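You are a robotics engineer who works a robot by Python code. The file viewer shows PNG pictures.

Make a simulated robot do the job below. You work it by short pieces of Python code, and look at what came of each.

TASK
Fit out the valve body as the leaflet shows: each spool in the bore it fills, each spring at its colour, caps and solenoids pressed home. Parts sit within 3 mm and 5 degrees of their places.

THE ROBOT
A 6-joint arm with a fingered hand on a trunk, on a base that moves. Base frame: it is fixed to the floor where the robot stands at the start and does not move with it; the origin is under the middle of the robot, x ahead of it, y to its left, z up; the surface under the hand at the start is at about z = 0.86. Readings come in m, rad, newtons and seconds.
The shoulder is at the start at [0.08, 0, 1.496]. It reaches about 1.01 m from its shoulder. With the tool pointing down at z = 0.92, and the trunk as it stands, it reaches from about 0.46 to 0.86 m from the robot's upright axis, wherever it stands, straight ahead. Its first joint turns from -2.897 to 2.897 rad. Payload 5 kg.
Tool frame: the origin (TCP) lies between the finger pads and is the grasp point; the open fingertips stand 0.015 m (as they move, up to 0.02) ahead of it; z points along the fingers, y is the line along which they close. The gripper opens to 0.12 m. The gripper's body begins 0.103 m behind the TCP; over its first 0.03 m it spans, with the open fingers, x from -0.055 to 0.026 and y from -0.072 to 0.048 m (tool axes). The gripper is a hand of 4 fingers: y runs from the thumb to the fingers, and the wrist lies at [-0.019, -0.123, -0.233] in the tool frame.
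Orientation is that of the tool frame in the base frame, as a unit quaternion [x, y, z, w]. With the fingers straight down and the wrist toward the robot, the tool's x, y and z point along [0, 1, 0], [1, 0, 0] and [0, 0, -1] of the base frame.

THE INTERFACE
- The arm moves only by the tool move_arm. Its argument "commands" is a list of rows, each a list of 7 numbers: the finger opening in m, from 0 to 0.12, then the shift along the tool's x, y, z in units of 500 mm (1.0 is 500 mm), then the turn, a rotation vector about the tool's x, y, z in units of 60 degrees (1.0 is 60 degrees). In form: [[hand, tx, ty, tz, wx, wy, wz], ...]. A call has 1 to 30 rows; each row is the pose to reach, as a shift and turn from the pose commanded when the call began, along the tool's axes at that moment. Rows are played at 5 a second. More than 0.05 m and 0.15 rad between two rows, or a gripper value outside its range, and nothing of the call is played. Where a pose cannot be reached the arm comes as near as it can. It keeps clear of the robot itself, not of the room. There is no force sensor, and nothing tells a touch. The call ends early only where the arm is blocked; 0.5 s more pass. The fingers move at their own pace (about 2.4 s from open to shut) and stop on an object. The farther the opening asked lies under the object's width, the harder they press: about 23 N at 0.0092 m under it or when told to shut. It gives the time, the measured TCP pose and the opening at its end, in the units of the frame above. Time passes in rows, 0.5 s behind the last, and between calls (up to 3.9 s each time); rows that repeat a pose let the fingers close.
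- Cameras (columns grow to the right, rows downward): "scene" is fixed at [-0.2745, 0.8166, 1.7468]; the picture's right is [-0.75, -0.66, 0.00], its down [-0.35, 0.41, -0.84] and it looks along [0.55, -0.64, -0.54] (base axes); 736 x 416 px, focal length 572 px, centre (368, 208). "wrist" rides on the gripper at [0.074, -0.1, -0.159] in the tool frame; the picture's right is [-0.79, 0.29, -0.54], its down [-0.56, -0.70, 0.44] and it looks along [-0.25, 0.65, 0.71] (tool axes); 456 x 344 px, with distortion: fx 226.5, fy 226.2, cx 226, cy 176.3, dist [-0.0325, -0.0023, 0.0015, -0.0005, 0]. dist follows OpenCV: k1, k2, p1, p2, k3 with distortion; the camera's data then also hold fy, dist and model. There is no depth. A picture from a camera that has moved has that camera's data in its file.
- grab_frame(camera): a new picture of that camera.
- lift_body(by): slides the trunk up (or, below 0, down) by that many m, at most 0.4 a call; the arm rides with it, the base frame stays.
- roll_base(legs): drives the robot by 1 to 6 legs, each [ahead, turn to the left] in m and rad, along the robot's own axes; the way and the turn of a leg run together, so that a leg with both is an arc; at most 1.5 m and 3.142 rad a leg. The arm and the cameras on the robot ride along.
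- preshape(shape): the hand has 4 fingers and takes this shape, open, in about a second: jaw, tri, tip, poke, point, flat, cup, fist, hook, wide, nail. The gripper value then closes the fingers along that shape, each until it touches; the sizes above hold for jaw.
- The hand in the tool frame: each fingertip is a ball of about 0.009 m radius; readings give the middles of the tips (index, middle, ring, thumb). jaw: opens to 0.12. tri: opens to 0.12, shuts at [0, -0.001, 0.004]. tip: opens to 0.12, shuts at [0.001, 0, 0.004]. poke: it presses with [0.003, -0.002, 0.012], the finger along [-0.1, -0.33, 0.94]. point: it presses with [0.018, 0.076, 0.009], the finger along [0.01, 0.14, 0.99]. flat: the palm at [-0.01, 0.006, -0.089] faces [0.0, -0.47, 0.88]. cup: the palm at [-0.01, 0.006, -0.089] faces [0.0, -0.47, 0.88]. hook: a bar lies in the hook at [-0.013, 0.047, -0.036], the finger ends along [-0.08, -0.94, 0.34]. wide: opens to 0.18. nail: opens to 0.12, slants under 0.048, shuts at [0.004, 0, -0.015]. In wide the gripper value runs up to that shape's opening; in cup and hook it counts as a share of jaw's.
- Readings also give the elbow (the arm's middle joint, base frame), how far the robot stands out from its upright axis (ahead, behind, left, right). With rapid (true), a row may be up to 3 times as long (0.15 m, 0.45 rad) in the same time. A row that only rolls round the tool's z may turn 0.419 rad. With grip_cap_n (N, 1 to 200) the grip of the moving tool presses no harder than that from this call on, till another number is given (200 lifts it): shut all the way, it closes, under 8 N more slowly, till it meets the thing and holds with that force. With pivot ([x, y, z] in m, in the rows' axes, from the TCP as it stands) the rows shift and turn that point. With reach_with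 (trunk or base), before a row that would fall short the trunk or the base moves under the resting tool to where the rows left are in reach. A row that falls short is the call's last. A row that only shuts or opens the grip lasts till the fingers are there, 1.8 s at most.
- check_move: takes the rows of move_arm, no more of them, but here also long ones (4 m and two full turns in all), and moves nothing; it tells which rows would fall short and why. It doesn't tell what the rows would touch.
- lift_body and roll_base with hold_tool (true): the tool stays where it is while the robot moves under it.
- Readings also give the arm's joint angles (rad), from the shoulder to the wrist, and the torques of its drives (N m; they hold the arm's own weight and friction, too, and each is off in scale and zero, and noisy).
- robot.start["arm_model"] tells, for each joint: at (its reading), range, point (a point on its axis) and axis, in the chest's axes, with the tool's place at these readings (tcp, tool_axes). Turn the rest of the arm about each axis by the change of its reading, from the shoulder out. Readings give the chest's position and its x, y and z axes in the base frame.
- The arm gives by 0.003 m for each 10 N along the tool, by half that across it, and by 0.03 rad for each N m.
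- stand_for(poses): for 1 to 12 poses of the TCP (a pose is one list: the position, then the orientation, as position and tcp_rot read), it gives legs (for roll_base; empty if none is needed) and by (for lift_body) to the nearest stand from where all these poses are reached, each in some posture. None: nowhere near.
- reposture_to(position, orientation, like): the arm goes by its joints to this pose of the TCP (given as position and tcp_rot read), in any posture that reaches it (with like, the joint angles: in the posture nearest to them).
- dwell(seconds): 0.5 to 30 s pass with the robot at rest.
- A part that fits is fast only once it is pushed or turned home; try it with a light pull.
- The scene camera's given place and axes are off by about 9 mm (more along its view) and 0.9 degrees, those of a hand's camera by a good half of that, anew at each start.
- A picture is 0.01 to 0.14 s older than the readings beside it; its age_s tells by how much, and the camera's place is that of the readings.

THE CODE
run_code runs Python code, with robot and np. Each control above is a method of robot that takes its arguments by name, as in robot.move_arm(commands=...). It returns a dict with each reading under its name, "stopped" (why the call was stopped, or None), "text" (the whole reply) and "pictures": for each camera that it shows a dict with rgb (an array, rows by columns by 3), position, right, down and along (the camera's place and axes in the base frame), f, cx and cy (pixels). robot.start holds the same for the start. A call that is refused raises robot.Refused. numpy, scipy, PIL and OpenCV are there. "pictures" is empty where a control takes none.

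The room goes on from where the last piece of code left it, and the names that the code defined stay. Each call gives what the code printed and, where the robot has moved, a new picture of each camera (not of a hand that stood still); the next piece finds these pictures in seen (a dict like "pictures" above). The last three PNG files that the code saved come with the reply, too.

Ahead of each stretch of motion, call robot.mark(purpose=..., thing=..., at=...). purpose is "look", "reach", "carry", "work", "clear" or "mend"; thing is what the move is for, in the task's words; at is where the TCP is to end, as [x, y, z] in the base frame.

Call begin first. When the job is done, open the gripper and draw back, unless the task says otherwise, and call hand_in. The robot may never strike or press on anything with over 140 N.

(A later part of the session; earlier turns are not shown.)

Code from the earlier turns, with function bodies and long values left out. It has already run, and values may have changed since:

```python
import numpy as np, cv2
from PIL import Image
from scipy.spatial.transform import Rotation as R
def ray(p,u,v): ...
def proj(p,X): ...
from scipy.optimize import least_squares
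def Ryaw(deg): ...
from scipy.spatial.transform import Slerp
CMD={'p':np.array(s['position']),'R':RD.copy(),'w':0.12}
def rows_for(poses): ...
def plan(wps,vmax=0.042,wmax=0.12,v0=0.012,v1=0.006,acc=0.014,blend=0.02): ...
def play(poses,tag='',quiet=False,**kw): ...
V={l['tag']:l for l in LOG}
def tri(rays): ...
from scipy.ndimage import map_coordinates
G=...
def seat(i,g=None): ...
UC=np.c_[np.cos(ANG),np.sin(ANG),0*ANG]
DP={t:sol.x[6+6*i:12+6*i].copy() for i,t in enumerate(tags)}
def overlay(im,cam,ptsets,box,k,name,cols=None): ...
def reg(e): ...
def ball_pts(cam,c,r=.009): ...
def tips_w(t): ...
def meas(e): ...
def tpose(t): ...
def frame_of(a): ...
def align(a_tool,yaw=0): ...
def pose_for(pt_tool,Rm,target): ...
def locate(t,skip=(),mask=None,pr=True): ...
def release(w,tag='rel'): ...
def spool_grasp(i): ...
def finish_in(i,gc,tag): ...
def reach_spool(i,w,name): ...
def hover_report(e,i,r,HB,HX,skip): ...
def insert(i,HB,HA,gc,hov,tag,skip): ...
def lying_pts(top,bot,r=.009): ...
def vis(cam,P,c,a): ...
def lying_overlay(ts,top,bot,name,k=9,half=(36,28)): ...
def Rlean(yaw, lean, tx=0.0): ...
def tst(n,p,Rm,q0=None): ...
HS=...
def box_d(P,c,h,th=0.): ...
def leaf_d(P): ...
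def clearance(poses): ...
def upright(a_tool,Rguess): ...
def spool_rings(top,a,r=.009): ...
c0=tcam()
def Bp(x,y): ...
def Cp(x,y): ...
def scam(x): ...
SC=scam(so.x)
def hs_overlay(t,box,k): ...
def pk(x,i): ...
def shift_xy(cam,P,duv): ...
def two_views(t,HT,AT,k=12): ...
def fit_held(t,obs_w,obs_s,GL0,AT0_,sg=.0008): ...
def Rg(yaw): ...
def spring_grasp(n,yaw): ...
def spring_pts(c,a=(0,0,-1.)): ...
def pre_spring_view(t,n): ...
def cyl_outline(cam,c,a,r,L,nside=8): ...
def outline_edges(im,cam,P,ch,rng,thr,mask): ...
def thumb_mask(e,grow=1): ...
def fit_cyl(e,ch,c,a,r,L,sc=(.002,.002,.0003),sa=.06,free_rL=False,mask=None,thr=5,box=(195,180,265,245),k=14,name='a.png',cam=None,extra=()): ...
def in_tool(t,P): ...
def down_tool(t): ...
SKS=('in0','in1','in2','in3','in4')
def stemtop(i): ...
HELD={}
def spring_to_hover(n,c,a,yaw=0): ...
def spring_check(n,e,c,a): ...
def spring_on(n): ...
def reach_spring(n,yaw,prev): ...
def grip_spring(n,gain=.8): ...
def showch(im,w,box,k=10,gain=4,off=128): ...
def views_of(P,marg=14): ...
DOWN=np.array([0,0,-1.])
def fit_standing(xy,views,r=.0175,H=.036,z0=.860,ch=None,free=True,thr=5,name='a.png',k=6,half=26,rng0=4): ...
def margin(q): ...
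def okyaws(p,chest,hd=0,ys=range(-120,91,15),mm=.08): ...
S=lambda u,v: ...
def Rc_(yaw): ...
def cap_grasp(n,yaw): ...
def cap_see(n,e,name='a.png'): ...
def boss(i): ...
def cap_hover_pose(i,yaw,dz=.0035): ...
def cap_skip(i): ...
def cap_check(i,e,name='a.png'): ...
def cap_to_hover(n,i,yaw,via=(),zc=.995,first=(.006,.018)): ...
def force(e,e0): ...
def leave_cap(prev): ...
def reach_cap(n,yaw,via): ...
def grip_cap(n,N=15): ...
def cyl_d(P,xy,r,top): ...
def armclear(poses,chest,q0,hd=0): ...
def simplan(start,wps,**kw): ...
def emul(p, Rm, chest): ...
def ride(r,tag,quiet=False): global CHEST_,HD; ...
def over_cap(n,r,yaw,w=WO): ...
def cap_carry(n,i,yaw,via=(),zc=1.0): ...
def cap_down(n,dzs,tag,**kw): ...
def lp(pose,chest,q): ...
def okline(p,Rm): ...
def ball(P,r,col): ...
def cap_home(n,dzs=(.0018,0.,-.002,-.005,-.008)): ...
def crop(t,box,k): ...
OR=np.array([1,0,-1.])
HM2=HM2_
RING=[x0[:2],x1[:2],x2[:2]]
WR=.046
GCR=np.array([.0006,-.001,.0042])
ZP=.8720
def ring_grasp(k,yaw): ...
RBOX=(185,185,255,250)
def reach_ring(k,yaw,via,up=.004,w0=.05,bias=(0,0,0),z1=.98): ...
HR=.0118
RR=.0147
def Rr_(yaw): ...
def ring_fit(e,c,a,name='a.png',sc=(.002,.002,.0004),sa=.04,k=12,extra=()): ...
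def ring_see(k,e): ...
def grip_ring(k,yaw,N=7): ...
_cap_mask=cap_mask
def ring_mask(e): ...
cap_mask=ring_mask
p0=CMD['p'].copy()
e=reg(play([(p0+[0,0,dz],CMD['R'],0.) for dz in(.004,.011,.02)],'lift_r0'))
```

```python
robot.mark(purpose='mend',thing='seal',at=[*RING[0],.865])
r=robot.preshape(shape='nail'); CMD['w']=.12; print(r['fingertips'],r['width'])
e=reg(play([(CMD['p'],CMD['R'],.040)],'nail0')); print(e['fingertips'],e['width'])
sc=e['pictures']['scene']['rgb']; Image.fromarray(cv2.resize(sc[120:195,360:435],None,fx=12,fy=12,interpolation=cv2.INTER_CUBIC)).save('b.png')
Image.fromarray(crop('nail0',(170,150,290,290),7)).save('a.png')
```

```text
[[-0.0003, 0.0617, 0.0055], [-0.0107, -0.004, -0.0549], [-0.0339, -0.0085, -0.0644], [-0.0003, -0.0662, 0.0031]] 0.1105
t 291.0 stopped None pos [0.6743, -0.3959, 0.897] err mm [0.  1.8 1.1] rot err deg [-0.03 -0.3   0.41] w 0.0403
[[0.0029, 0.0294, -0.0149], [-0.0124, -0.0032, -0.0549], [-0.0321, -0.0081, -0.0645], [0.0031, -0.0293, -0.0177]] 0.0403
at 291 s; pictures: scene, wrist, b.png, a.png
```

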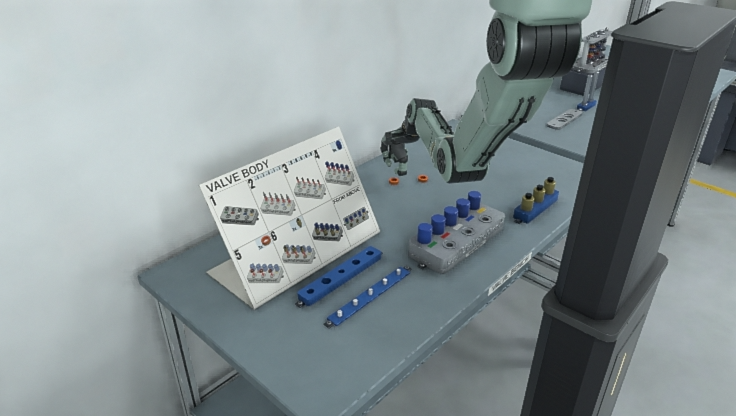

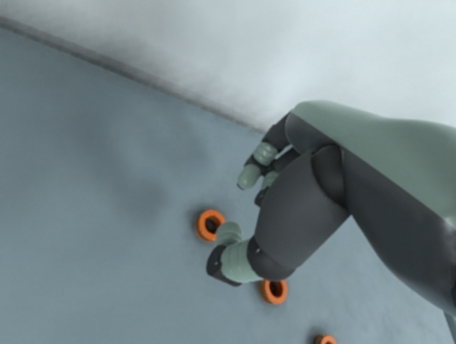

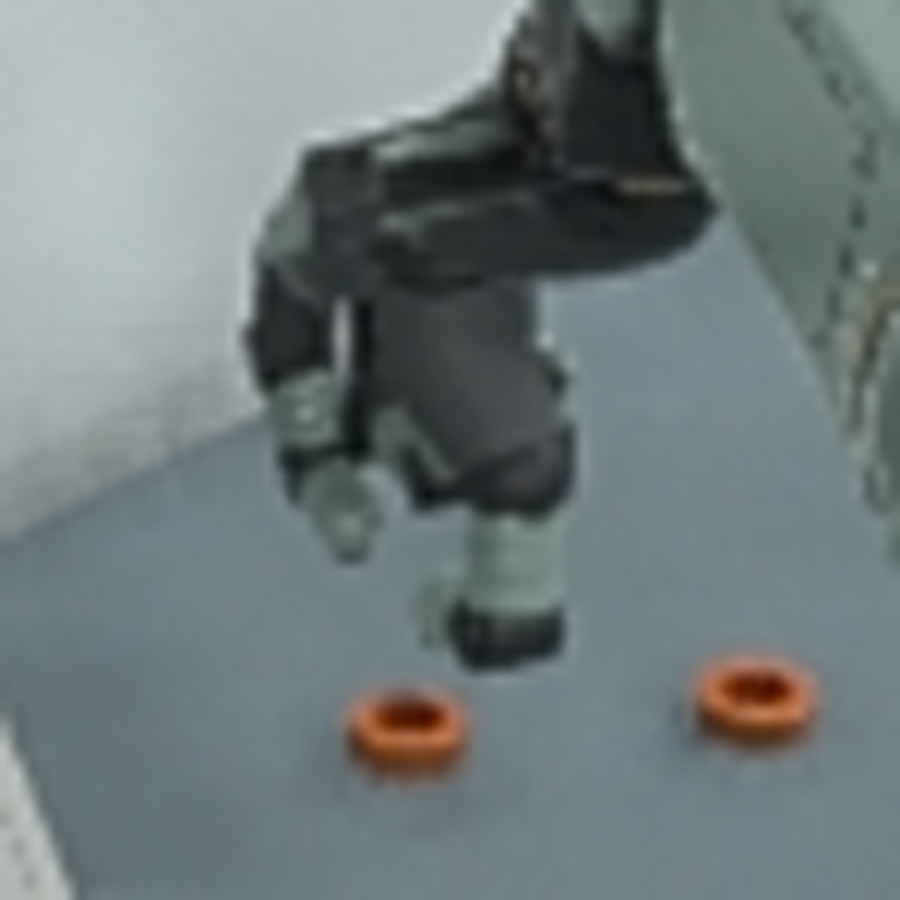

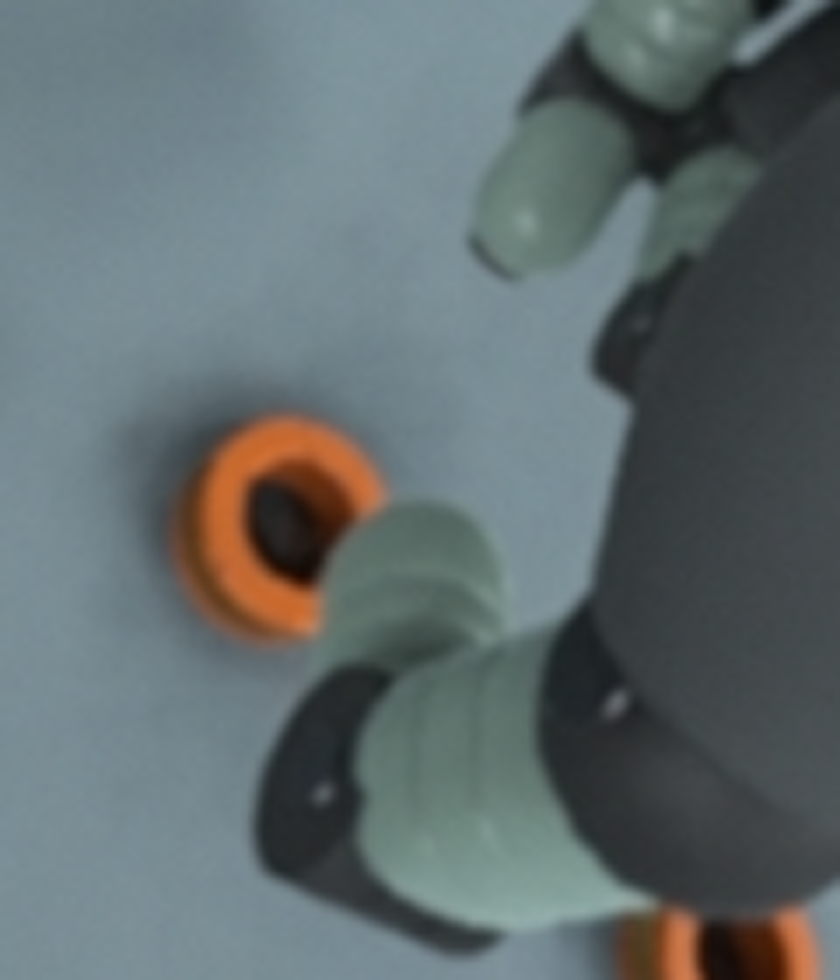

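```python
e=V['nail0']; DP['nail0']=meas(e)[0]; ft=np.array(e['fingertips'])
print('tips px',proj(c0,ft).round(1))
def onx(u,v,x): o,d=ray(c0,u,v); return o+d*(x-o[0])/d[0]
W=lambda u,v:(170+u/7,150+v/7)
p_,R_=tpose('nail0')
def Sray(u,v): o,d=ray(SC,360+u/12,120+v/12); return R_.T@(o-p_),R_.T@d
for nm,w_,s_ in [('index nail',(497,260),(355,558)),('index ball',(535,212),(347,520)),('index cuff',(580,95),(312,468)),('thumb ball',(420,585),(448,615)),('thumb cuff',(385,810),(505,635))]:
    print(nm,'on x=.003',(onx(*W(*w_),.003)*1000).round(1),'tri',(tri([ray(c0,*W(*w_)),Sray(*s_)])*1000).round(1))
I=overlay(e['pictures']['wrist']['rgb'],c0,[ball_pts(ft[i],.009) if False else ft[i]+.009*np.stack([np.cos(np.linspace(0,6.28,40))[:,None]*frame_of((ft[i]-c0['position'])/np.linalg.norm(ft[i]-c0['position']))[0]+np.sin(np.linspace(0,6.28,40))[:,None]*frame_of((ft[i]-c0['position'])/np.linalg.norm(ft[i]-c0['position']))[1]])[0] for i in(0,3)],(190,150,290,290),8,'a.png')
for bx in(.0262,-.01,-.04,-.08):
  for dzt in(0,.06):
    ch=np.array([bx,0,1.4957+dzt])
    def ok(P,y,z):
        t=emul(np.r_[P[:2],z],Ryaw(y),ch); return 1 if 'every row' in t else 0
    print(bx,dzt,{f's{i}':[y for y in(-90,-75,-60,-45) if ok(seat(i),y,.903) and ok(seat(i),y,.95)] for i in range(3)},{f'r{i}':[y for y in(-60,-45,-30) if ok(RING[i],y,.855)] for i in range(3)})
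```

```text
tips px [[246.3 179.4]
 [284.6 199.2]
 [313.1 214. ]
 [230.6 232.5]]
index nail on x=.003 [ 3.  22.5 -9.4] tri [-1.4 31.5  0.5]
index ball on x=.003 [  3.   27.6 -15.9] tri [  0.2  33.4 -10. ]
index cuff on x=.003 [  3.   49.3 -18.1] tri [  3.3  48.5 -18.9]
thumb ball on x=.003 [  3.  -30.  -17.1] tri [  0.7 -26.4 -11. ]
thumb cuff on x=.003 [  3.  -57.  -24.6] tri [ -0.1 -54.4 -18.4]
0.0262 0 {'s0': [], 's1': [-45], 's2': [-90, -75, -60, -45]} {'r0': [-60, -45, -30], 'r1': [-60, -45, -30], 'r2': [-60, -45, -30]}
0.0262 0.06 {'s0': [], 's1': [-45], 's2': [-90, -75, -60, -45]} {'r0': [-60, -45, -30], 'r1': [-60, -45, -30], 'r2': [-60, -45, -30]}
-0.01 0 {'s0': [], 's1': [-90, -45], 's2': [-90, -75, -60, -45]} {'r0': [-60, -45, -30], 'r1': [-60, -45, -30], 'r2': [-60, -45, -30]}
-0.01 0.06 {'s0': [], 's1': [-90, -45], 's2': [-90, -75, -60, -45]} {'r0': [], 'r1': [-60, -45], 'r2': [-60, -45]}
-0.04 0 {'s0': [-90], 's1': [-90, -75, -60, -45], 's2': [-90, -75, -60, -45]} {'r0': [-60, -45, -30], 'r1': [-60, -45, -30], 'r2': [-60, -45, -30]}
-0.04 0.06 {'s0': [-90], 's1': [-90, -75, -60, -45], 's2': [-90, -75, -60, -45]} {'r0': [], 'r1': [], 'r2': []}
-0.08 0 {'s0': [-90, -75], 's1': [-90, -75, -60, -45], 's2': [-90, -75, -60, -45]} {'r0': [], 'r1': [], 'r2': []}
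-0.08 0.06 {'s0': [-90, -75], 's1': [-90, -75, -60, -45], 's2': [-90, -75, -60, -45]} {'r0': [], 'r1': [], 'r2': []}
at 291 s; pictures: scene, wrist, a.png
```

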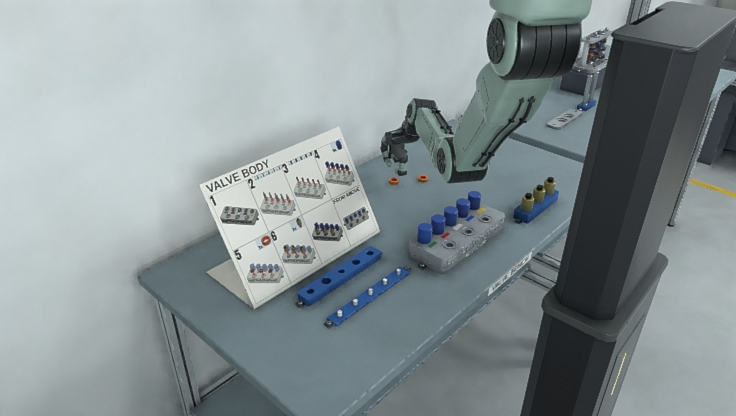

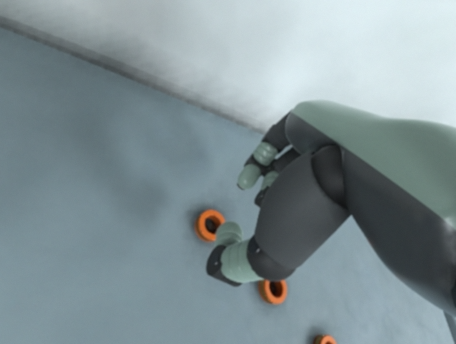

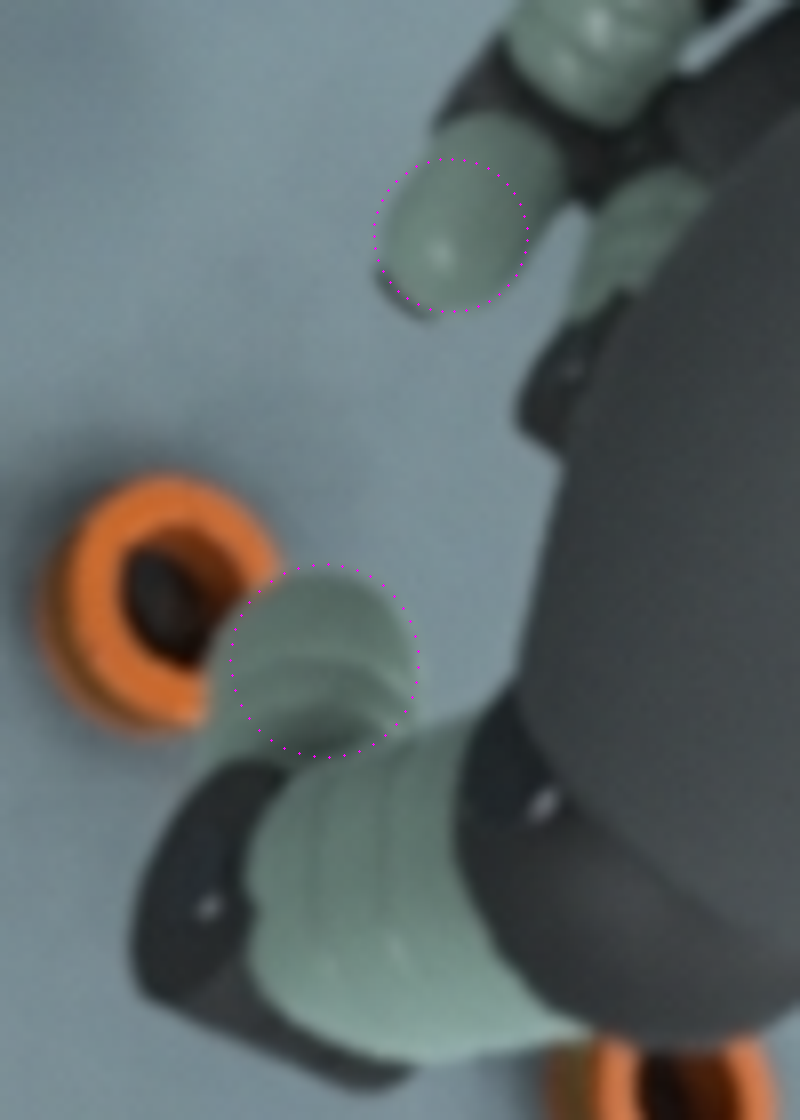

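```python
def ring_mask(e):
    ft=np.array(e['fingertips']); m=np.zeros((344,456),np.uint8)
    for c_,r_ in[(ft[0],.0098),(ft[0]+[0,.01,-.004],.0098),(ft[3],.0102),(ft[3]+[0,-.009,-.002],.011),(ft[3]+[0,-.018,-.004],.012),(ft[3]+[0,-.027,-.007],.015)]:
        u,v=proj(c0,c_)[0]; cv2.circle(m,(int(round(u*16-8)),int(round(v*16-8))),int(16*(r_/((c_-c0['position'])@c0['along'])*226.5+.7)),1,-1,shift=4)
    cv2.fillPoly(m,[np.array([(255,235),(259,200),(456,200),(456,344),(230,344),(232,250)],np.int32)],1); return m
cap_mask=ring_mask
GCR=np.array([.0033,0,-.016]); RBOX=(190,175,270,255)
def Rr_(yaw): return Ryaw(yaw)
V['pre_r0']=dict(V['nail0'],tag='pre_r0'); ring_see(0,V['pre_r0'])
def grip_ring(k,yaw,N=5,ztcp=.8545):
    t='pre_r%d'%k; Rm=Rr_(yaw); tp=pose_for(GCR,Rm,np.r_[RING[k],0]); tp[2]=ztcp; tp-=DP[t][:3]; print('move',((tp-CMD['p'])*1000).round(1))
    ps=plan([(np.r_[tp[:2],tp[2]+(CMD['p'][2]-tp[2])*.5],Rm,.040),(tp,Rm,.040)],v0=.01,v1=.003,acc=.006)
    e=reg(play(ps,'low_r%d'%k)); t=e['tag']; DP[t]=meas(e)[0]; print('DP',(DP[t][:3]*1000).round(1),'tips z',tips_w(t)[[0,3],2].round(4),'force',force(e,V['pre_r%d'%k]).round(1))
    c=in_tool(t,np.r_[RING[k],.86+HR]); c,a=ring_fit(e,c,down_tool(t),name='a.png',k=9,sa=.003,sc=(.003,.003,.0003)); print('off centre',((c-GCR)*1000).round(1)); HELD.update(c=c,a=a); return e
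e=grip_ring(0,-25)
```

```text
DP [-0.2  0.9  1.2] predicted top in tool [ 2.26 -0.78 25.33] tips z [0.9112 0.9156]
ring top [-1.05 -2.08 25.31] axis [-0.002  0.026  1.   ] dr,dL,dri [ 0.12 -0.07  0.34] 21 1 rms 0.37
ring at [ 0.6711 -0.3966] offset from grip centre [-4.35 -2.08  0.  ]
move [ -4.3  -2.8 -42.6]
t 292.4 stopped None pos [0.6711, -0.3976, 0.8553] err mm [1.1 2.9 2. ] rot err deg [-0.06  0.1   0.35] w 0.0404
DP [0.2 2.2 2.3] tips z [0.8705 0.8724] force [ 0.9 -0.7  1.7]
ring top [  1.2    2.08 -16.27] axis [-0.     0.001  1.   ] dr,dL,dri [ 0.61 -0.06  0.  ] 20 0 rms 0.56
off centre [-2.1  2.1 -0.3]
at 292 s; pictures: scene, wrist, b.png, a.png
```

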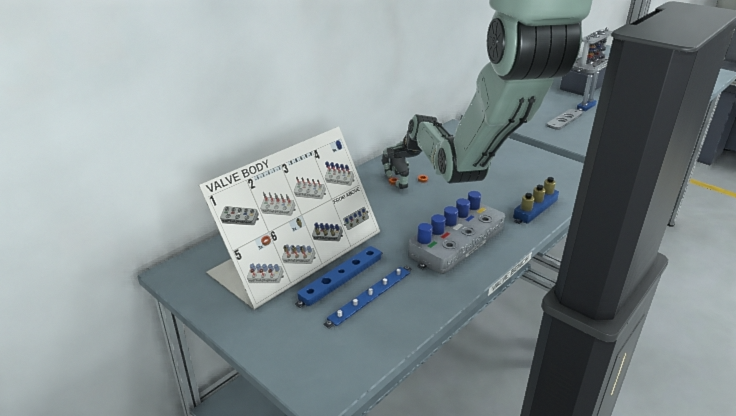

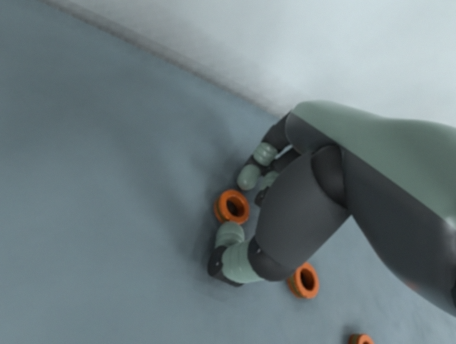

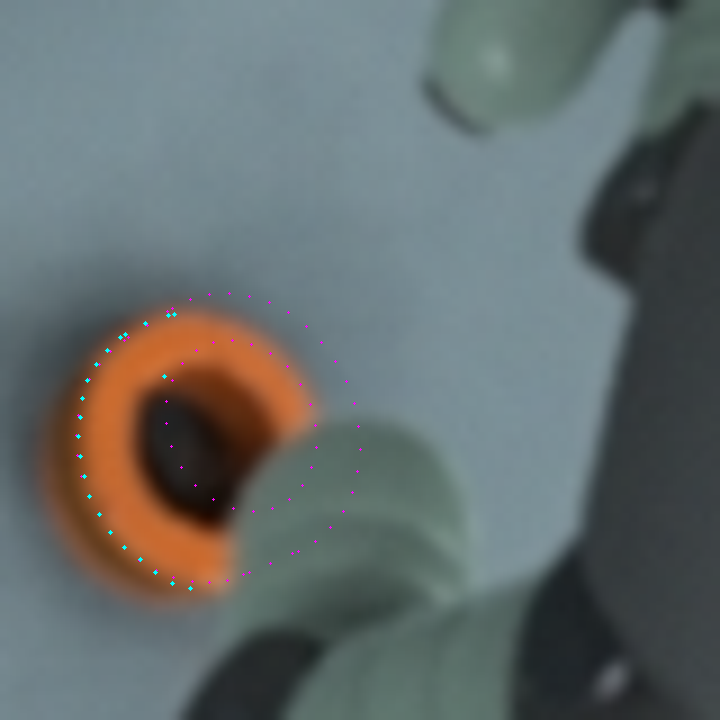

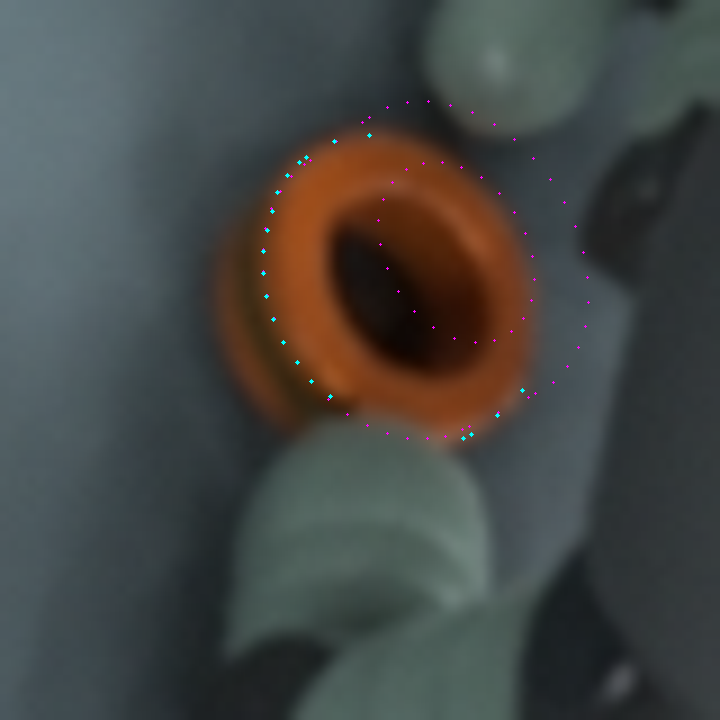

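```python
_ring_fit=ring_fit
def ring_fit(e,c,a,**kw):
    # start from the best match of the hole's edge over a small grid, at the given height
    im=e['pictures']['wrist']['rgb'].astype(float); mask=cap_mask(e); a=np.array(a,float); a/=np.linalg.norm(a); u,v,_=frame_of(a)
    th=np.linspace(0,2*np.pi,32,endpoint=False); U=np.outer(np.cos(th),u)+np.outer(np.sin(th),v); ch=im@OR; best=(-1e9,None)
    for dx in np.arange(-.009,.0091,.0005):
        for dy in np.arange(-.009,.0091,.0005):
            cc=c+u*dx+v*dy; q=proj(c0,cc+.012*U); ok=mask[q[:,1].astype(int),q[:,0].astype(int)]==0
            s_=np.sort(map_coordinates(ch,[q[ok,1]-.5,q[ok,0]-.5],order=1)); 
            if ok.sum()>12 and s_[:len(s_)*3//4].mean()>best[0]: best=(s_[:len(s_)*3//4].mean(),cc)
    print('start shift',((best[1]-c)*1000).round(1)); return _ring_fit(e,best[1],a,**kw)
e=V['low_r0']; t='low_r0'; c=in_tool(t,np.r_[RING[0],.86+HR]); c,a=ring_fit(e,c,down_tool(t),name='a.png',k=9,sa=.003,sc=(.003,.003,.0003)); print('off centre',((c-GCR)*1000).round(1),e['fingertips'])
p_,R_=tpose(t); RING[0]=(p_+R_@c)[:2]; print(RING[0]); HELD.update(c=c,a=a)
```

```text
start shift [ 4.  -5.5  0. ]
ring top [  5.17  -4.43 -16.17] axis [0. 0. 1.] dr,dL,dri [-0.09 -0.26 -0.18] 35 24 rms 0.3
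off centre [ 1.9 -4.4 -0.2] [[0.0029, 0.0294, -0.0149], [-0.0124, -0.0032, -0.0549], [-0.033, -0.0078, -0.0652], [0.0023, -0.03, -0.0168]]
[ 0.6683 -0.3918]
at 292 s; pictures: a.png
```

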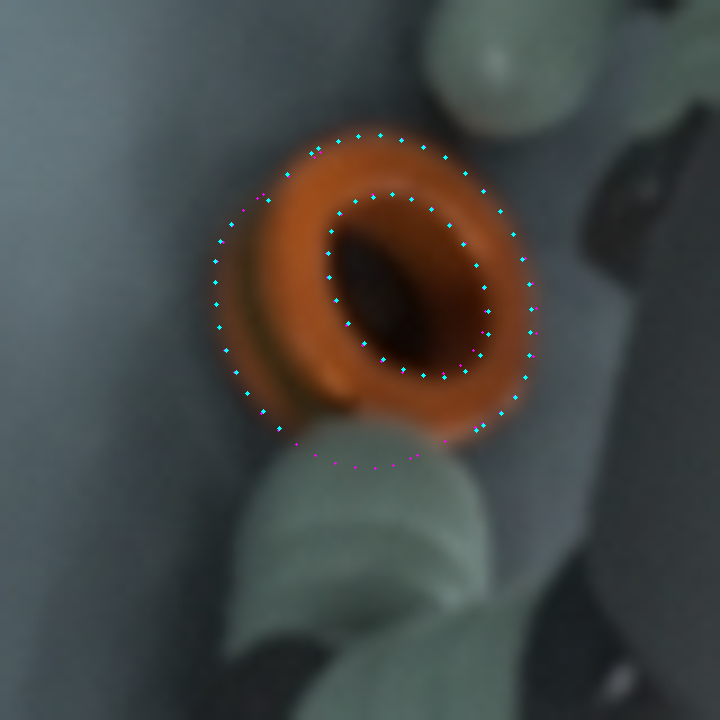

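```python
def shut_ring(k,N=5,dz=0.):
    dx=(HELD['c']-GCR)*[.9,.8,0]; Rm=CMD['R']; tp=CMD['p'].copy(); rows=[]
    if abs(dx[0])>.0008 or abs(dx[1])>.0015 or dz: tp=tp+Rm@dx+[0,0,dz]; rows=[(tp,Rm,.037)]
    e=reg(play(rows+[(tp,Rm,0.)],'grip_r%d'%k,grip_cap_n=N)); t=e['tag']; DP[t]=meas(e)[0]
    ft=np.array(e['fingertips'])[[0,3]]; print(ft.tolist(),'DP',(DP[t][:3]*1000).round(1),'tips z',tips_w(t)[[0,3],2].round(4),'force',force(e,V['pre_r%d'%k]).round(1))
    c=in_tool(t,np.r_[RING[k],.86+HR]); c[1]=ft.mean(0)[1]
    c,a=ring_fit(e,c,down_tool(t),name='c.png',k=9,sa=.05); HELD.update(c=c,a=a); return e
e=shut_ring(0,dz=-.0003)
```

```text
t 294.1 stopped None pos [0.6667, -0.3956, 0.8536] err mm [-0.8  1.9  0.6] rot err deg [0.04 0.16 0.35] w 0.0266
[[0.0038, 0.022, -0.0152], [0.0037, -0.0225, -0.0174]] DP [-0.   1.9  0.8] tips z [0.8689 0.8712] force [ 0.8 -0.1  0.9]
start shift [ 1.  -1.5  0. ]
ring top [  3.86  -1.01 -18.03] axis [ 0.033 -0.052  0.998] dr,dL,dri [ 0.04 -0.33  0.06] 25 18 rms 0.2
at 294 s; pictures: scene, wrist, c.png
```

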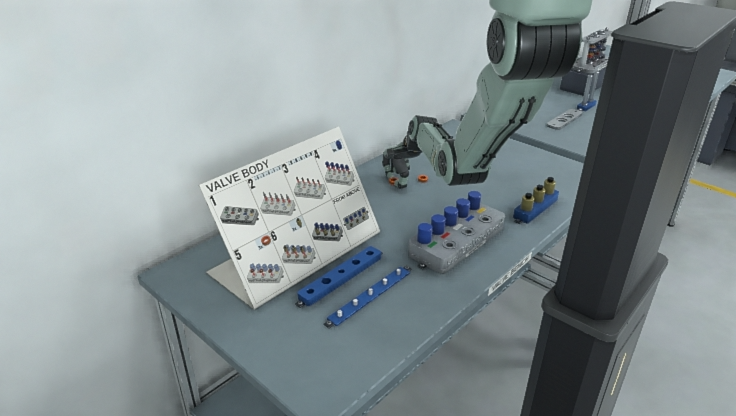

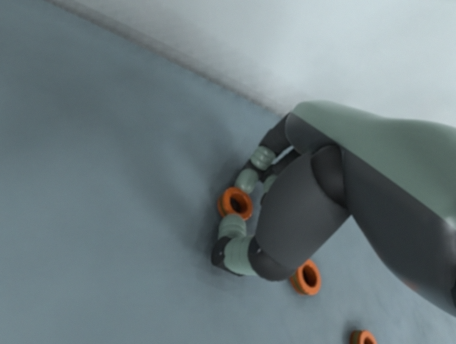

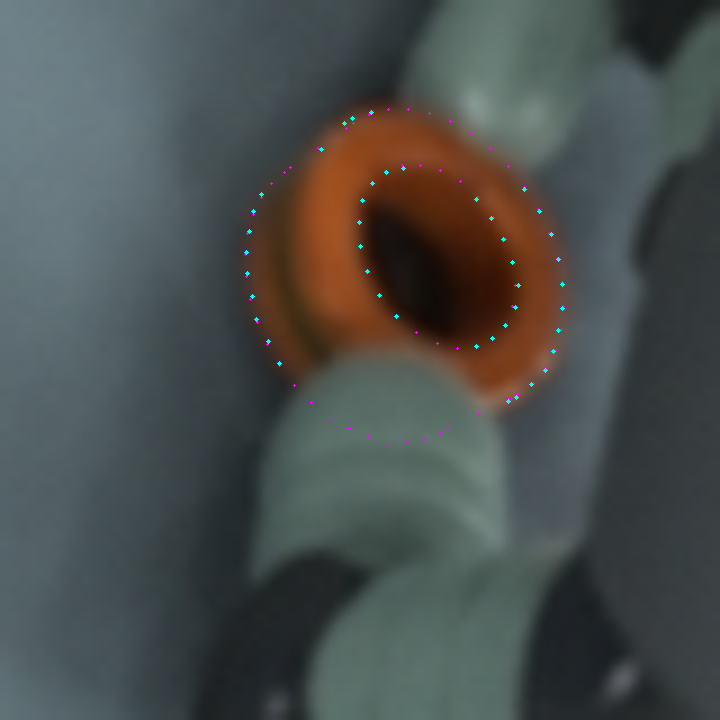

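```python
def lift_ring(k):
    p0=CMD['p'].copy(); e=reg(play([(p0+[0,0,dz],CMD['R'],0.) for dz in(.006,.014,.022)],'lift_r%d'%k)); print(e['fingertips'])
    c,a=ring_fit(e,HELD['c'],[0,0,1],sa=.1,sc=(.002,.002,.001)); ok=e['width']>.022 and np.linalg.norm(c-HELD['c'])<.004
    if ok: HELD.update(c=c,a=a)
    return ok
robot.mark(purpose='carry',thing='seal to its seat',at=[*seat(2)[:2],.902])
print(lift_ring(0))
```

```text
t 295.2 stopped None pos [0.666, -0.3961, 0.8763] err mm [-1.5  1.4  1.3] rot err deg [-0.06  0.1   0.35] w 0.0263
[[0.0038, 0.022, -0.0152], [-0.0113, -0.0029, -0.0668], [-0.0326, -0.0061, -0.0759], [0.0037, -0.0225, -0.0174]]
start shift [ 1.  -1.5  0. ]
ring top [  3.68  -0.8  -17.9 ] axis [ 0.023 -0.074  0.997] dr,dL,dri [-0.21 -0.28  0.14] 27 17 rms 0.27
True
at 295 s; pictures: scene, wrist, a.png
```

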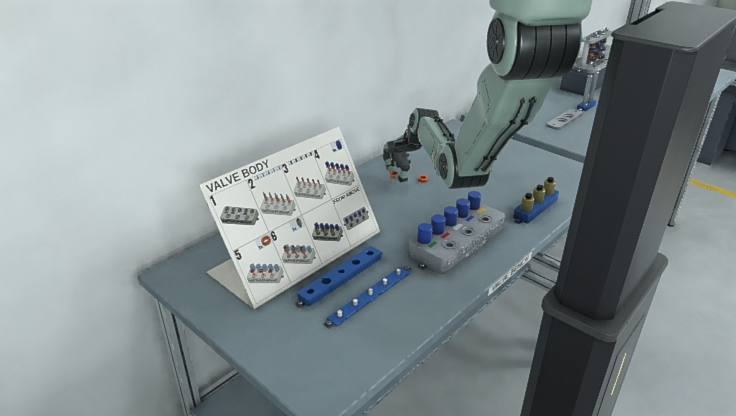

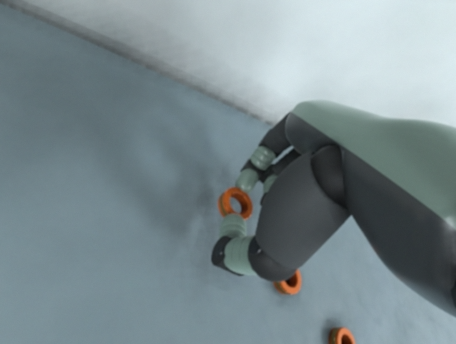

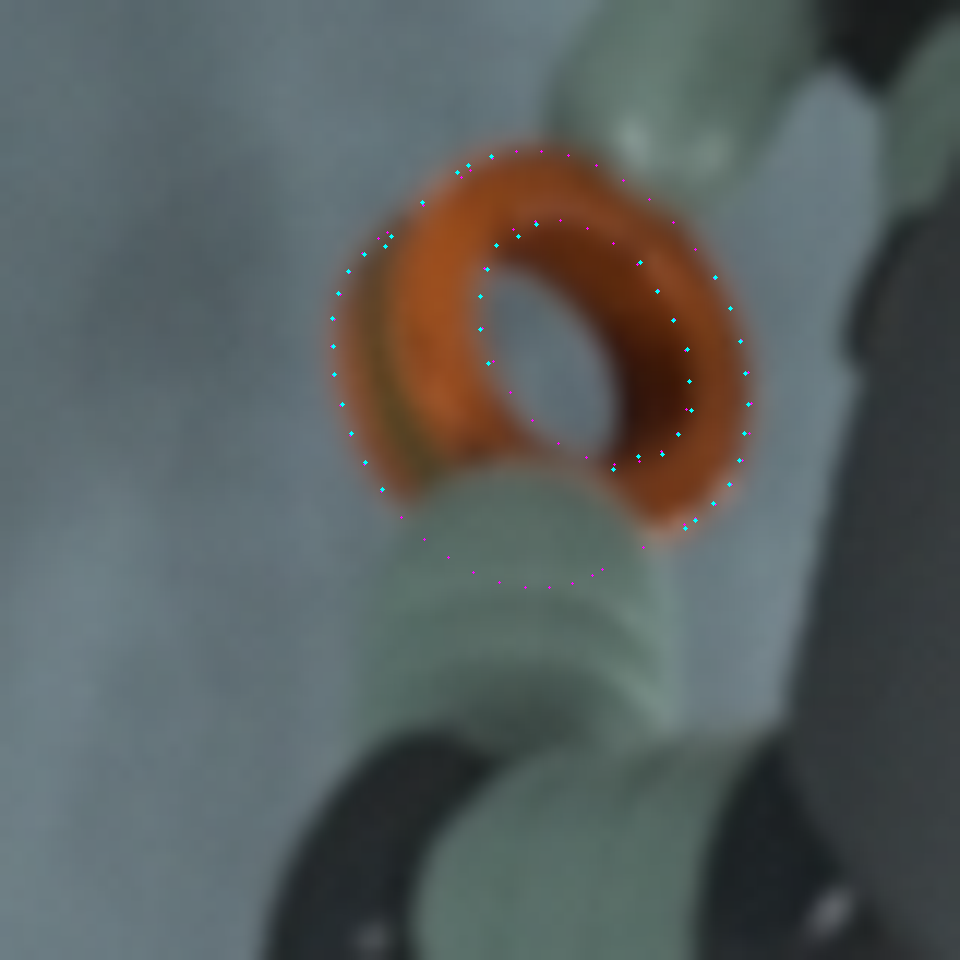

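```python
t='low_r0'; _,ab=ring_fit(V[t],in_tool(t,np.r_[RING[0],.86+HR]),down_tool(t),name=None,sa=.1,sc=(.002,.002,.001)); AB=ab-down_tool(t); print('tilt bias',AB.round(3))
HS_tip=list(HS); HS_nail=HS_tip+[((.003,.045,-.024),.011),((.003,.055,-.055),.013),((.003,-.052,-.025),.015),((0,-.057,-.06),.017),((.003,.025,-.015),.009),((.003,-.025,-.017),.009)]
HS[:]=HS_nail
def seatp(i,z=None): return np.r_[seat(i)[:2],G['zs'] if z is None else z]
SEALED=[]; SKC=SKS+tuple('out%d'%j for j in range(5))
def nail_HM(e):
    m=HM2.copy()|cv2.dilate(ring_mask(e),np.ones((5,5),np.uint8)); cv2.circle(m,(236,203),24,1,-1); return m
def ring_check(i,e,name='a.png'):
    t=e['tag']; print(e['fingertips'][0],e['fingertips'][3]); c,a=HELD['c'],HELD['a']
    p_,R_=locate(t,skip=SKC+tuple(s_+str(j) for j in SEALED+[i] for s_ in('hole',))+tuple('rim%d'%j for j in SEALED),mask=nail_HM(e))
    ex=[(P-p_)@R_ for P in(seatp(i)+UC*.0155,seatp(i)+UC*G['rs'])]
    c2,a2=_ring_fit(e,c,a,sa=.06,sc=(.002,.002,.0005),extra=ex,name=name,k=11)
    d=p_+R_@(c2+a2*HR*.5)-[0,0,HR*.5]-seatp(i); print('bottom - rim top',(d*1000).round(2),'tilt',(R_@a2).round(3),'torques',e['joint torques'])
    return c2,a2,d
def ring_hover_pose(i,yaw,dz=.004):
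    c,a=HELD['c'],HELD['a']; al=np.array([0,0,1.])+(a-AB-[0,0,1])*[.7,.8,0]; Rm=align(al,yaw)
    return pose_for(c+a*HR*.5,Rm,seatp(i)+[0,0,dz+HR*.5]),Rm
def ring_carry(k,i,yaw,via=None,bias=(0,.001,.0005),run=True):
    hv,Rm=ring_hover_pose(i,yaw); hv=hv-np.array(bias); p0=CMD['p'].copy(); d=hv-p0; d[2]=0; d/=np.linalg.norm(d)
    Rmid=Slerp([0,1],R.from_matrix([CMD['R'],Rm]))(.25).as_matrix()
    via=[(np.r_[p0[:2]+d[:2]*.09,.965],Rmid,0.)] if via is None else via
    ps=plan(via+[(np.r_[hv[:2],.968],Rm,0.),(hv,Rm,0.)],blend=.02,v0=.012,acc=.009,v1=.003)
    t=robot.check_move(commands=rows_for(ps))['text'].split('\n')[0]; print(len(ps),t,clearance(ps))
    if 'every row' not in t or not run: return None
    e=reg(play(ps,'hov_r%d'%k)); c2,a2,d=ring_check(i,e); HELD.update(c=c2,a=a2,yaw=yaw,i=i,d=d); return e
e=ring_carry(0,2,-88)
```

```text
start shift [ 0.5 -1.5  0. ]
ring top [  5.06  -4.34 -16.34] axis [ 0.033 -0.04   0.999] dr,dL,dri [-0.02 -0.17  0.03] 35 24 rms 0.25
tilt bias [ 0.034 -0.041 -0.001]
16 every row is in reach {'table': (29, 0, 17), 'body': (6, 15, 17), 'stems': (27, 9, 17), 'rack': (213, 15, 0), 'leaflet': (93, 1, 0), 'sol': (76, 15, 14), 'wall': (90, 0, 14)}
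t 298.7 stopped None pos [0.3108, -0.3412, 0.9061] err mm [-1.3 -0.1 -0.7] rot err deg [-0.18 -0.01  0.52] w 0.0263
[0.0038, 0.022, -0.0152] [0.0037, -0.0225, -0.0174]
located hov_r0 dp [-0.37 -0.51 -0.27] rot [-0.14 -0.08  0.48] vs reading [ 0.83 -0.61  0.43] [ 0.03  0.01 -0.04] 106 0.29
ring top [  4.04  -0.48 -17.79] axis [ 0.039 -0.062  0.997] dr,dL,dri [-0.36 -0.12  0.41] 24 18 rms 0.18
bottom - rim top [ 0.07 -1.82  3.13] tilt [ 0.046  0.035 -0.998] torques [-1.88, 8.04, -0.17, 11.31, -0.43, 0.97, -0.29]
at 299 s; pictures: scene, wrist, a.png
```

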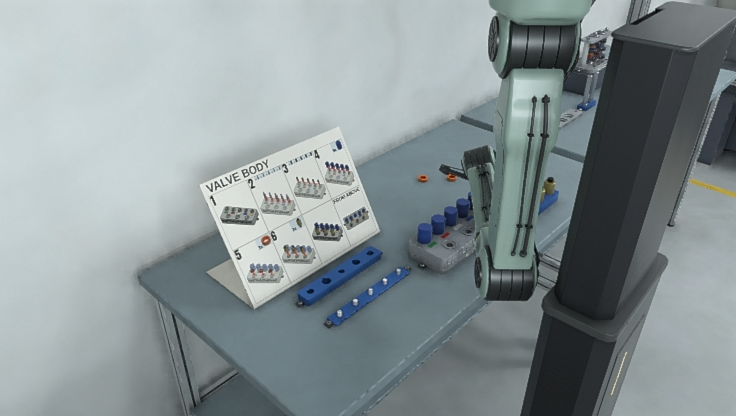

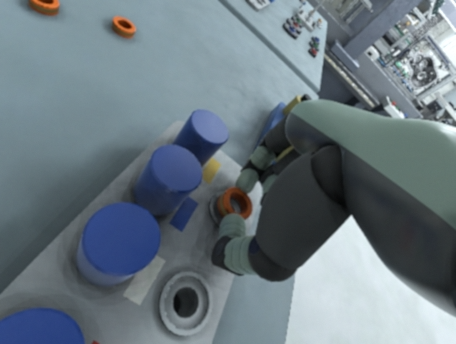

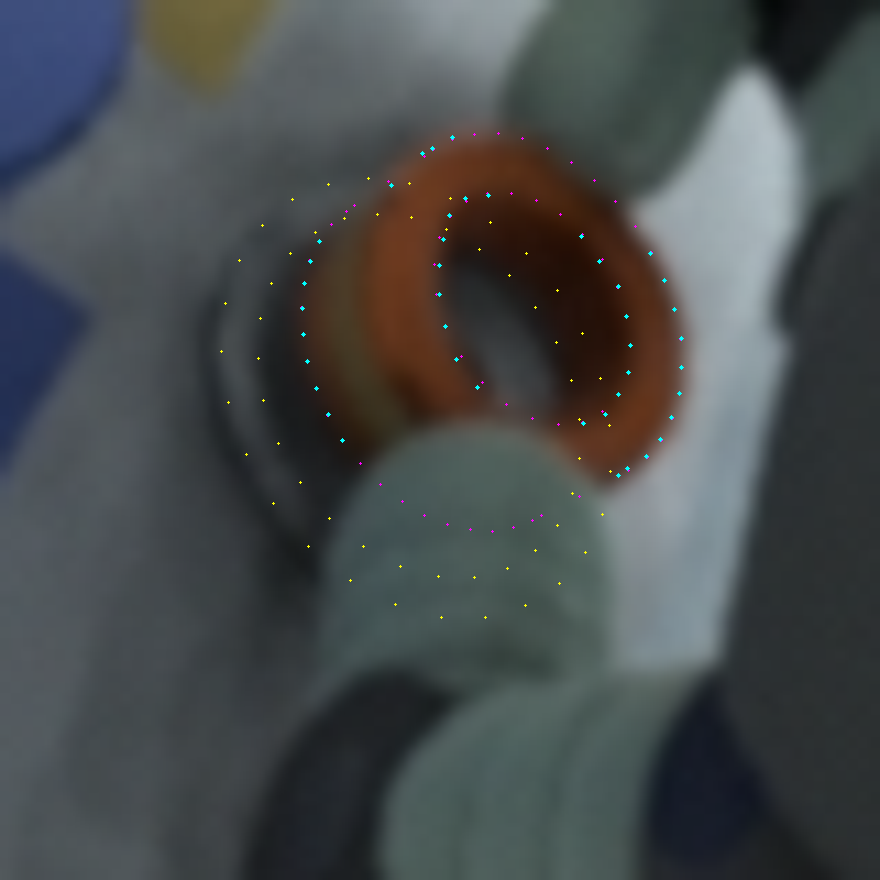

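```python
def ring_down(k,dzs=(.002,.0006,-.0008,-.002),tag='in'):
    d=HELD['d']; i=HELD['i']; t0=CMD['p']-d; Rm=CMD['R']
    e=reg(play([(t0+[0,0,dz],Rm,0.) for dz in dzs],tag+'_r%d'%k)); c2,a2,d=ring_check(i,e)
    print('slip',((c2-HELD['c'])*1000).round(2),'force',force(e,V['hov_r%d'%k]).round(1)); HELD['d']=d; return e,d
e,d=ring_down(0)
```

```text
t 299.6 stopped None pos [0.311, -0.3385, 0.9025] err mm [-1.   0.8  0.9] rot err deg [-0.18 -0.01  0.52] w 0.0263
[0.0038, 0.022, -0.0152] [0.0037, -0.0225, -0.0174]
located in_r0 dp [-0.15 -0.16  1.18] rot [-0.2  -0.08  0.45] vs reading [ 1.16 -0.3  -0.04] [ 0.02  0.01 -0.04] 103 0.29
ring top [  3.94  -0.23 -17.72] axis [ 0.05  -0.07   0.996] dr,dL,dri [-0.2  -0.07  0.42] 18 18 rms 0.21
bottom - rim top [ 0.19  0.14 -0.6 ] tilt [ 0.057  0.042 -0.998] torques [-0.96, 7.01, -0.23, 10.12, -0.32, 1.1, -0.29]
slip [-0.1   0.26  0.07] force [1.  1.6 3.1]
at 300 s; pictures: scene, wrist, a.png
```

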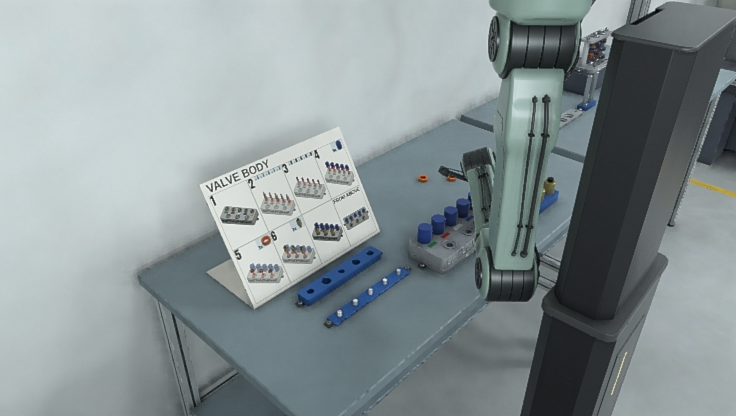

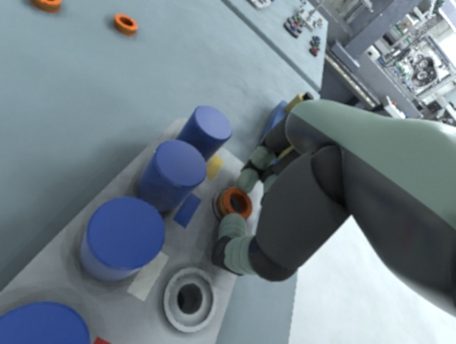

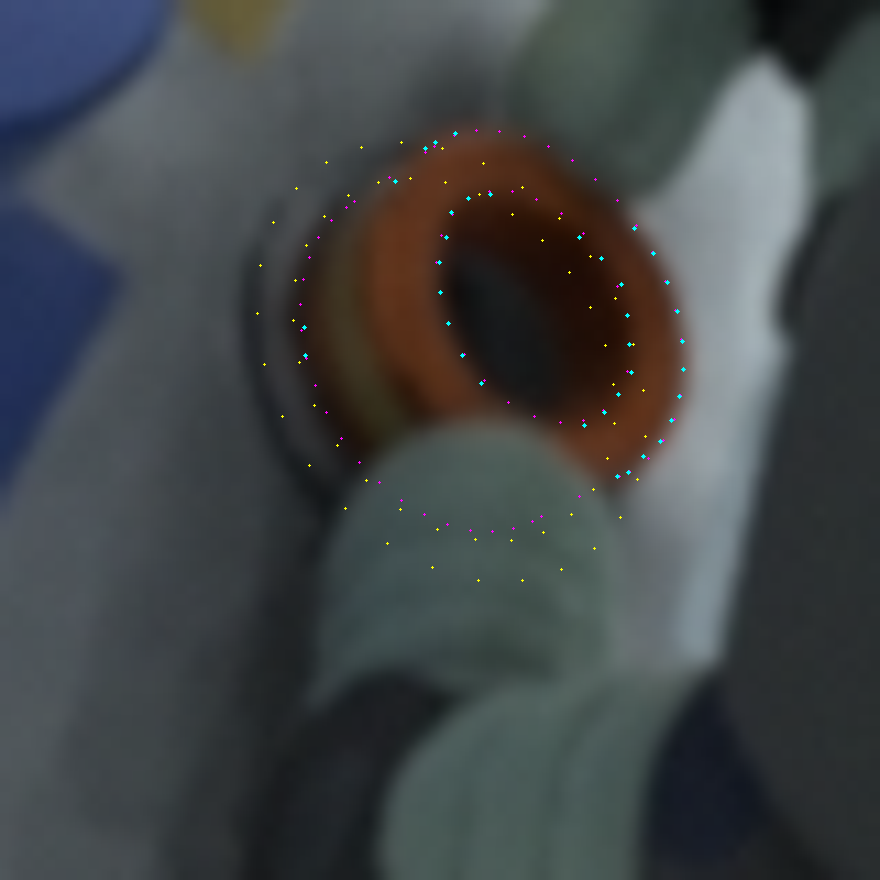

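```python
def ring_release(k):
    i=HELD['i']; robot.mark(purpose='clear',thing='seal',at=(CMD['p']+[0,0,.05]).tolist())
    e=reg(release(.038,'rel_r%d'%k)); t=e['tag']
    p_,R_=locate(t,skip=SKC+tuple('hole%d'%j for j in SEALED+[i])+tuple('rim%d'%j for j in SEALED),mask=nail_HM(e))
    top=R_.T@(seatp(i,G['zt']+HR)-p_); ex=[(P-p_)@R_ for P in(seatp(i)+UC*G['rs'],)]
    c,a=_ring_fit(e,top,R_.T@DOWN,sa=.1,sc=(.0005,.0005,.003),extra=ex,name='c.png',k=11)
    d=R_@(c-top); print('seal off its place (mm)',(d*1000).round(2),'tilt less bias',(a-AB-R_.T@DOWN).round(3)); return d
d=ring_release(0)
```

```text
located rel_r0 dp [-0.3  -0.16  0.49] rot [-0.19 -0.07  0.45] vs reading [ 1.12 -0.33 -0.27] [ 0.01  0.01 -0.03] 100 0.29
ring top [  4.28  -0.39 -15.11] axis [ 0.045 -0.09   0.995] dr,dL,dri [0.01 0.   0.12] 24 24 rms 0.21
seal off its place (mm) [ 0.07 -0.01 -1.18] tilt less bias [ 0.02  -0.019 -0.003]
at 301 s; pictures: scene, wrist, c.png
```

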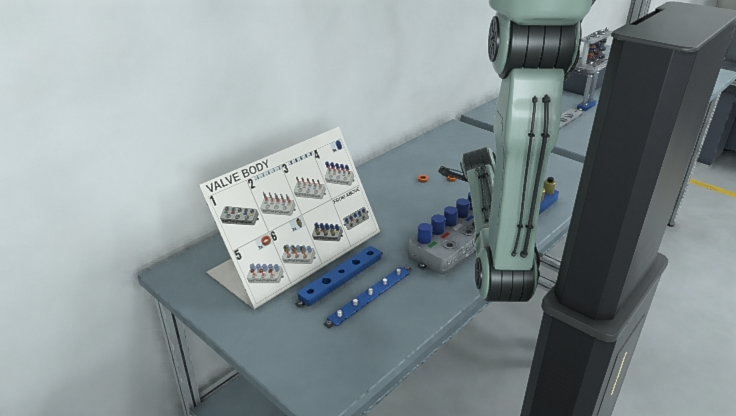

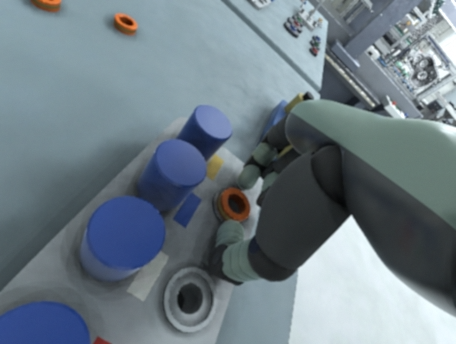

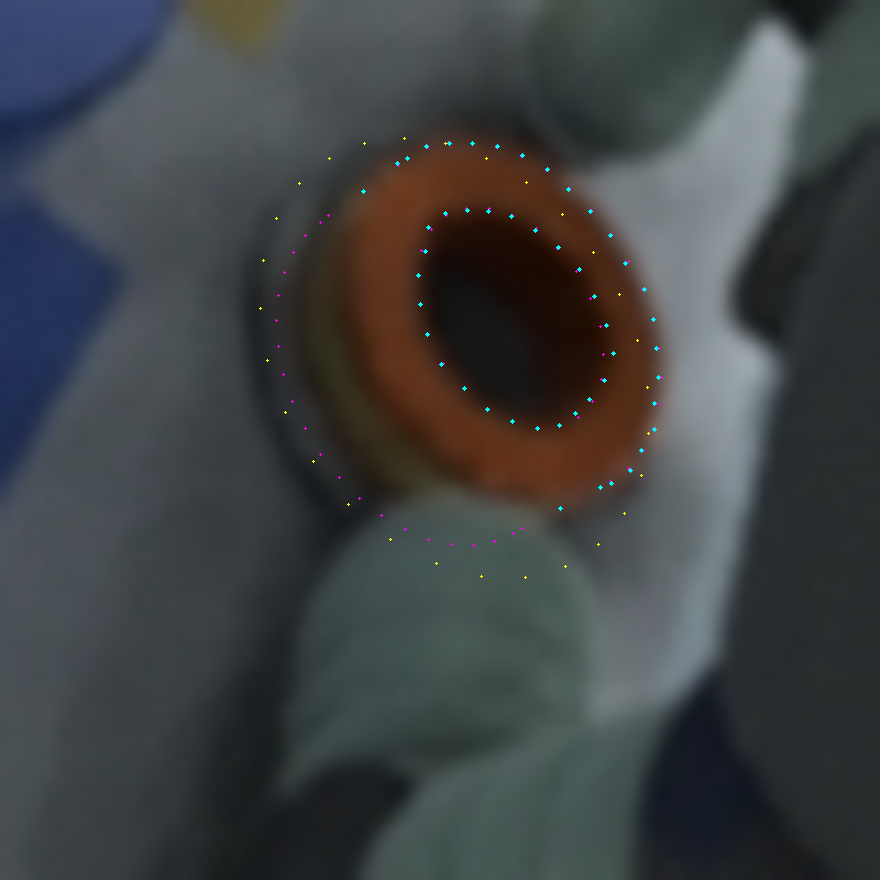

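```python
SEALED.append(2)
HM2_=HM2.copy(); HM2=cv2.dilate(ring_mask(V['low_r0']),np.ones((3,3),np.uint8))*0
for t in('grip_r0','low_r0','lift_r0','rel_r0','hov_r0'):
    if t not in DP: DP[t]=meas(V[t])[0]
x1=fit_standing(RING[1],['grip_r0','hov_B','pull_B','S:start'],r=RR,H=HR,ch=OR,name=None,thr=12,free=False)
x2=fit_standing(RING[2],['grip_B','rel_r0','pre_A','S:start'],r=RR,H=HR,ch=OR,name=None,thr=12,free=False)
HM2=HM2_; print(RING); RING[1]=x1[:2]; RING[2]=x2[:2]
WR=.042
def reach_ring(k,yaw,bias=(0,.002,.0012),ztcp=.8545,side=None):
    Rm=Rr_(yaw); tp=pose_for(GCR,Rm,np.r_[RING[k],0]); tp[2]=ztcp; tp-=np.array(bias); p0=CMD['p'].copy(); d=tp-p0; d[2]=0; d/=np.linalg.norm(d)
    Rmid=Slerp([0,1],R.from_matrix([CMD['R'],Rm]))(.45).as_matrix()
    ps=plan([(np.r_[p0[:2],.966],CMD['R'],.04),(np.r_[p0[:2]+d[:2]*.15,.966],Rmid,WR),(tp+[0,0,.036],Rm,WR),(tp,Rm,WR)],blend=.018,v1=.003,acc=.011)
    t=robot.check_move(commands=rows_for(ps))['text'].split('\n')[0]; print(len(ps),t,clearance(ps))
    if 'every row' not in t: return None
    robot.mark(purpose='reach',thing='seal',at=tp.tolist())
    e=reg(play(ps,'pre_r%d'%k)); t=e['tag']; DP[t]=meas(e)[0]; print('DP',(DP[t][:3]*1000).round(1),'tips z',tips_w(t)[[0,3],2].round(4))
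    c=in_tool(t,np.r_[RING[k],.86+HR]); c,a=ring_fit(e,c,down_tool(t),name='a.png',k=9,sa=.003,sc=(.003,.003,.0003)); print('off centre',((c-GCR)*1000).round(1))
    p_,R_=tpose(t); RING[k]=(p_+R_@c)[:2]; HELD.update(c=c,a=a); return e
e=reach_ring(1,-50)
```

```text
xy [ 0.6098 -0.4633] r,H [14.08 11.65] view shifts [[-0.4, 0.0], [0.2, -0.0], [0.2, 0.1], [0.0, -0.0]]
xy [ 0.5448 -0.5272] r,H [14.23 11.43] view shifts [[0.2, 0.1], [0.2, 0.2], [-0.6, -0.8], [-0.2, 0.2]]
[array([ 0.6683, -0.3918]), array([ 0.6099, -0.464 ]), array([ 0.5452, -0.5269])]
14 every row is in reach {'table': (0, 13, 17), 'body': (13, 0, 17), 'stems': (25, 3, 17), 'rack': (217, 0, 0), 'leaflet': (140, 8, 0), 'sol': (80, 0, 14), 'wall': (150, 11, 14)}
t 304.4 stopped None pos [0.6079, -0.4661, 0.854] err mm [0.7 1.4 0.7] rot err deg [-0.04  0.11  0.13] w 0.0419
DP [-0.   1.2  0.9] tips z [0.8696 0.8712]
start shift [ 1.5 -2.   0. ]
ring top [  4.5   -1.75 -17.53] axis [ 0.001 -0.     1.   ] dr,dL,dri [-0.22 -0.33 -0.14] 36 24 rms 0.37
off centre [ 1.2 -1.8 -1.5]
at 304 s; pictures: scene, wrist, a.png
```

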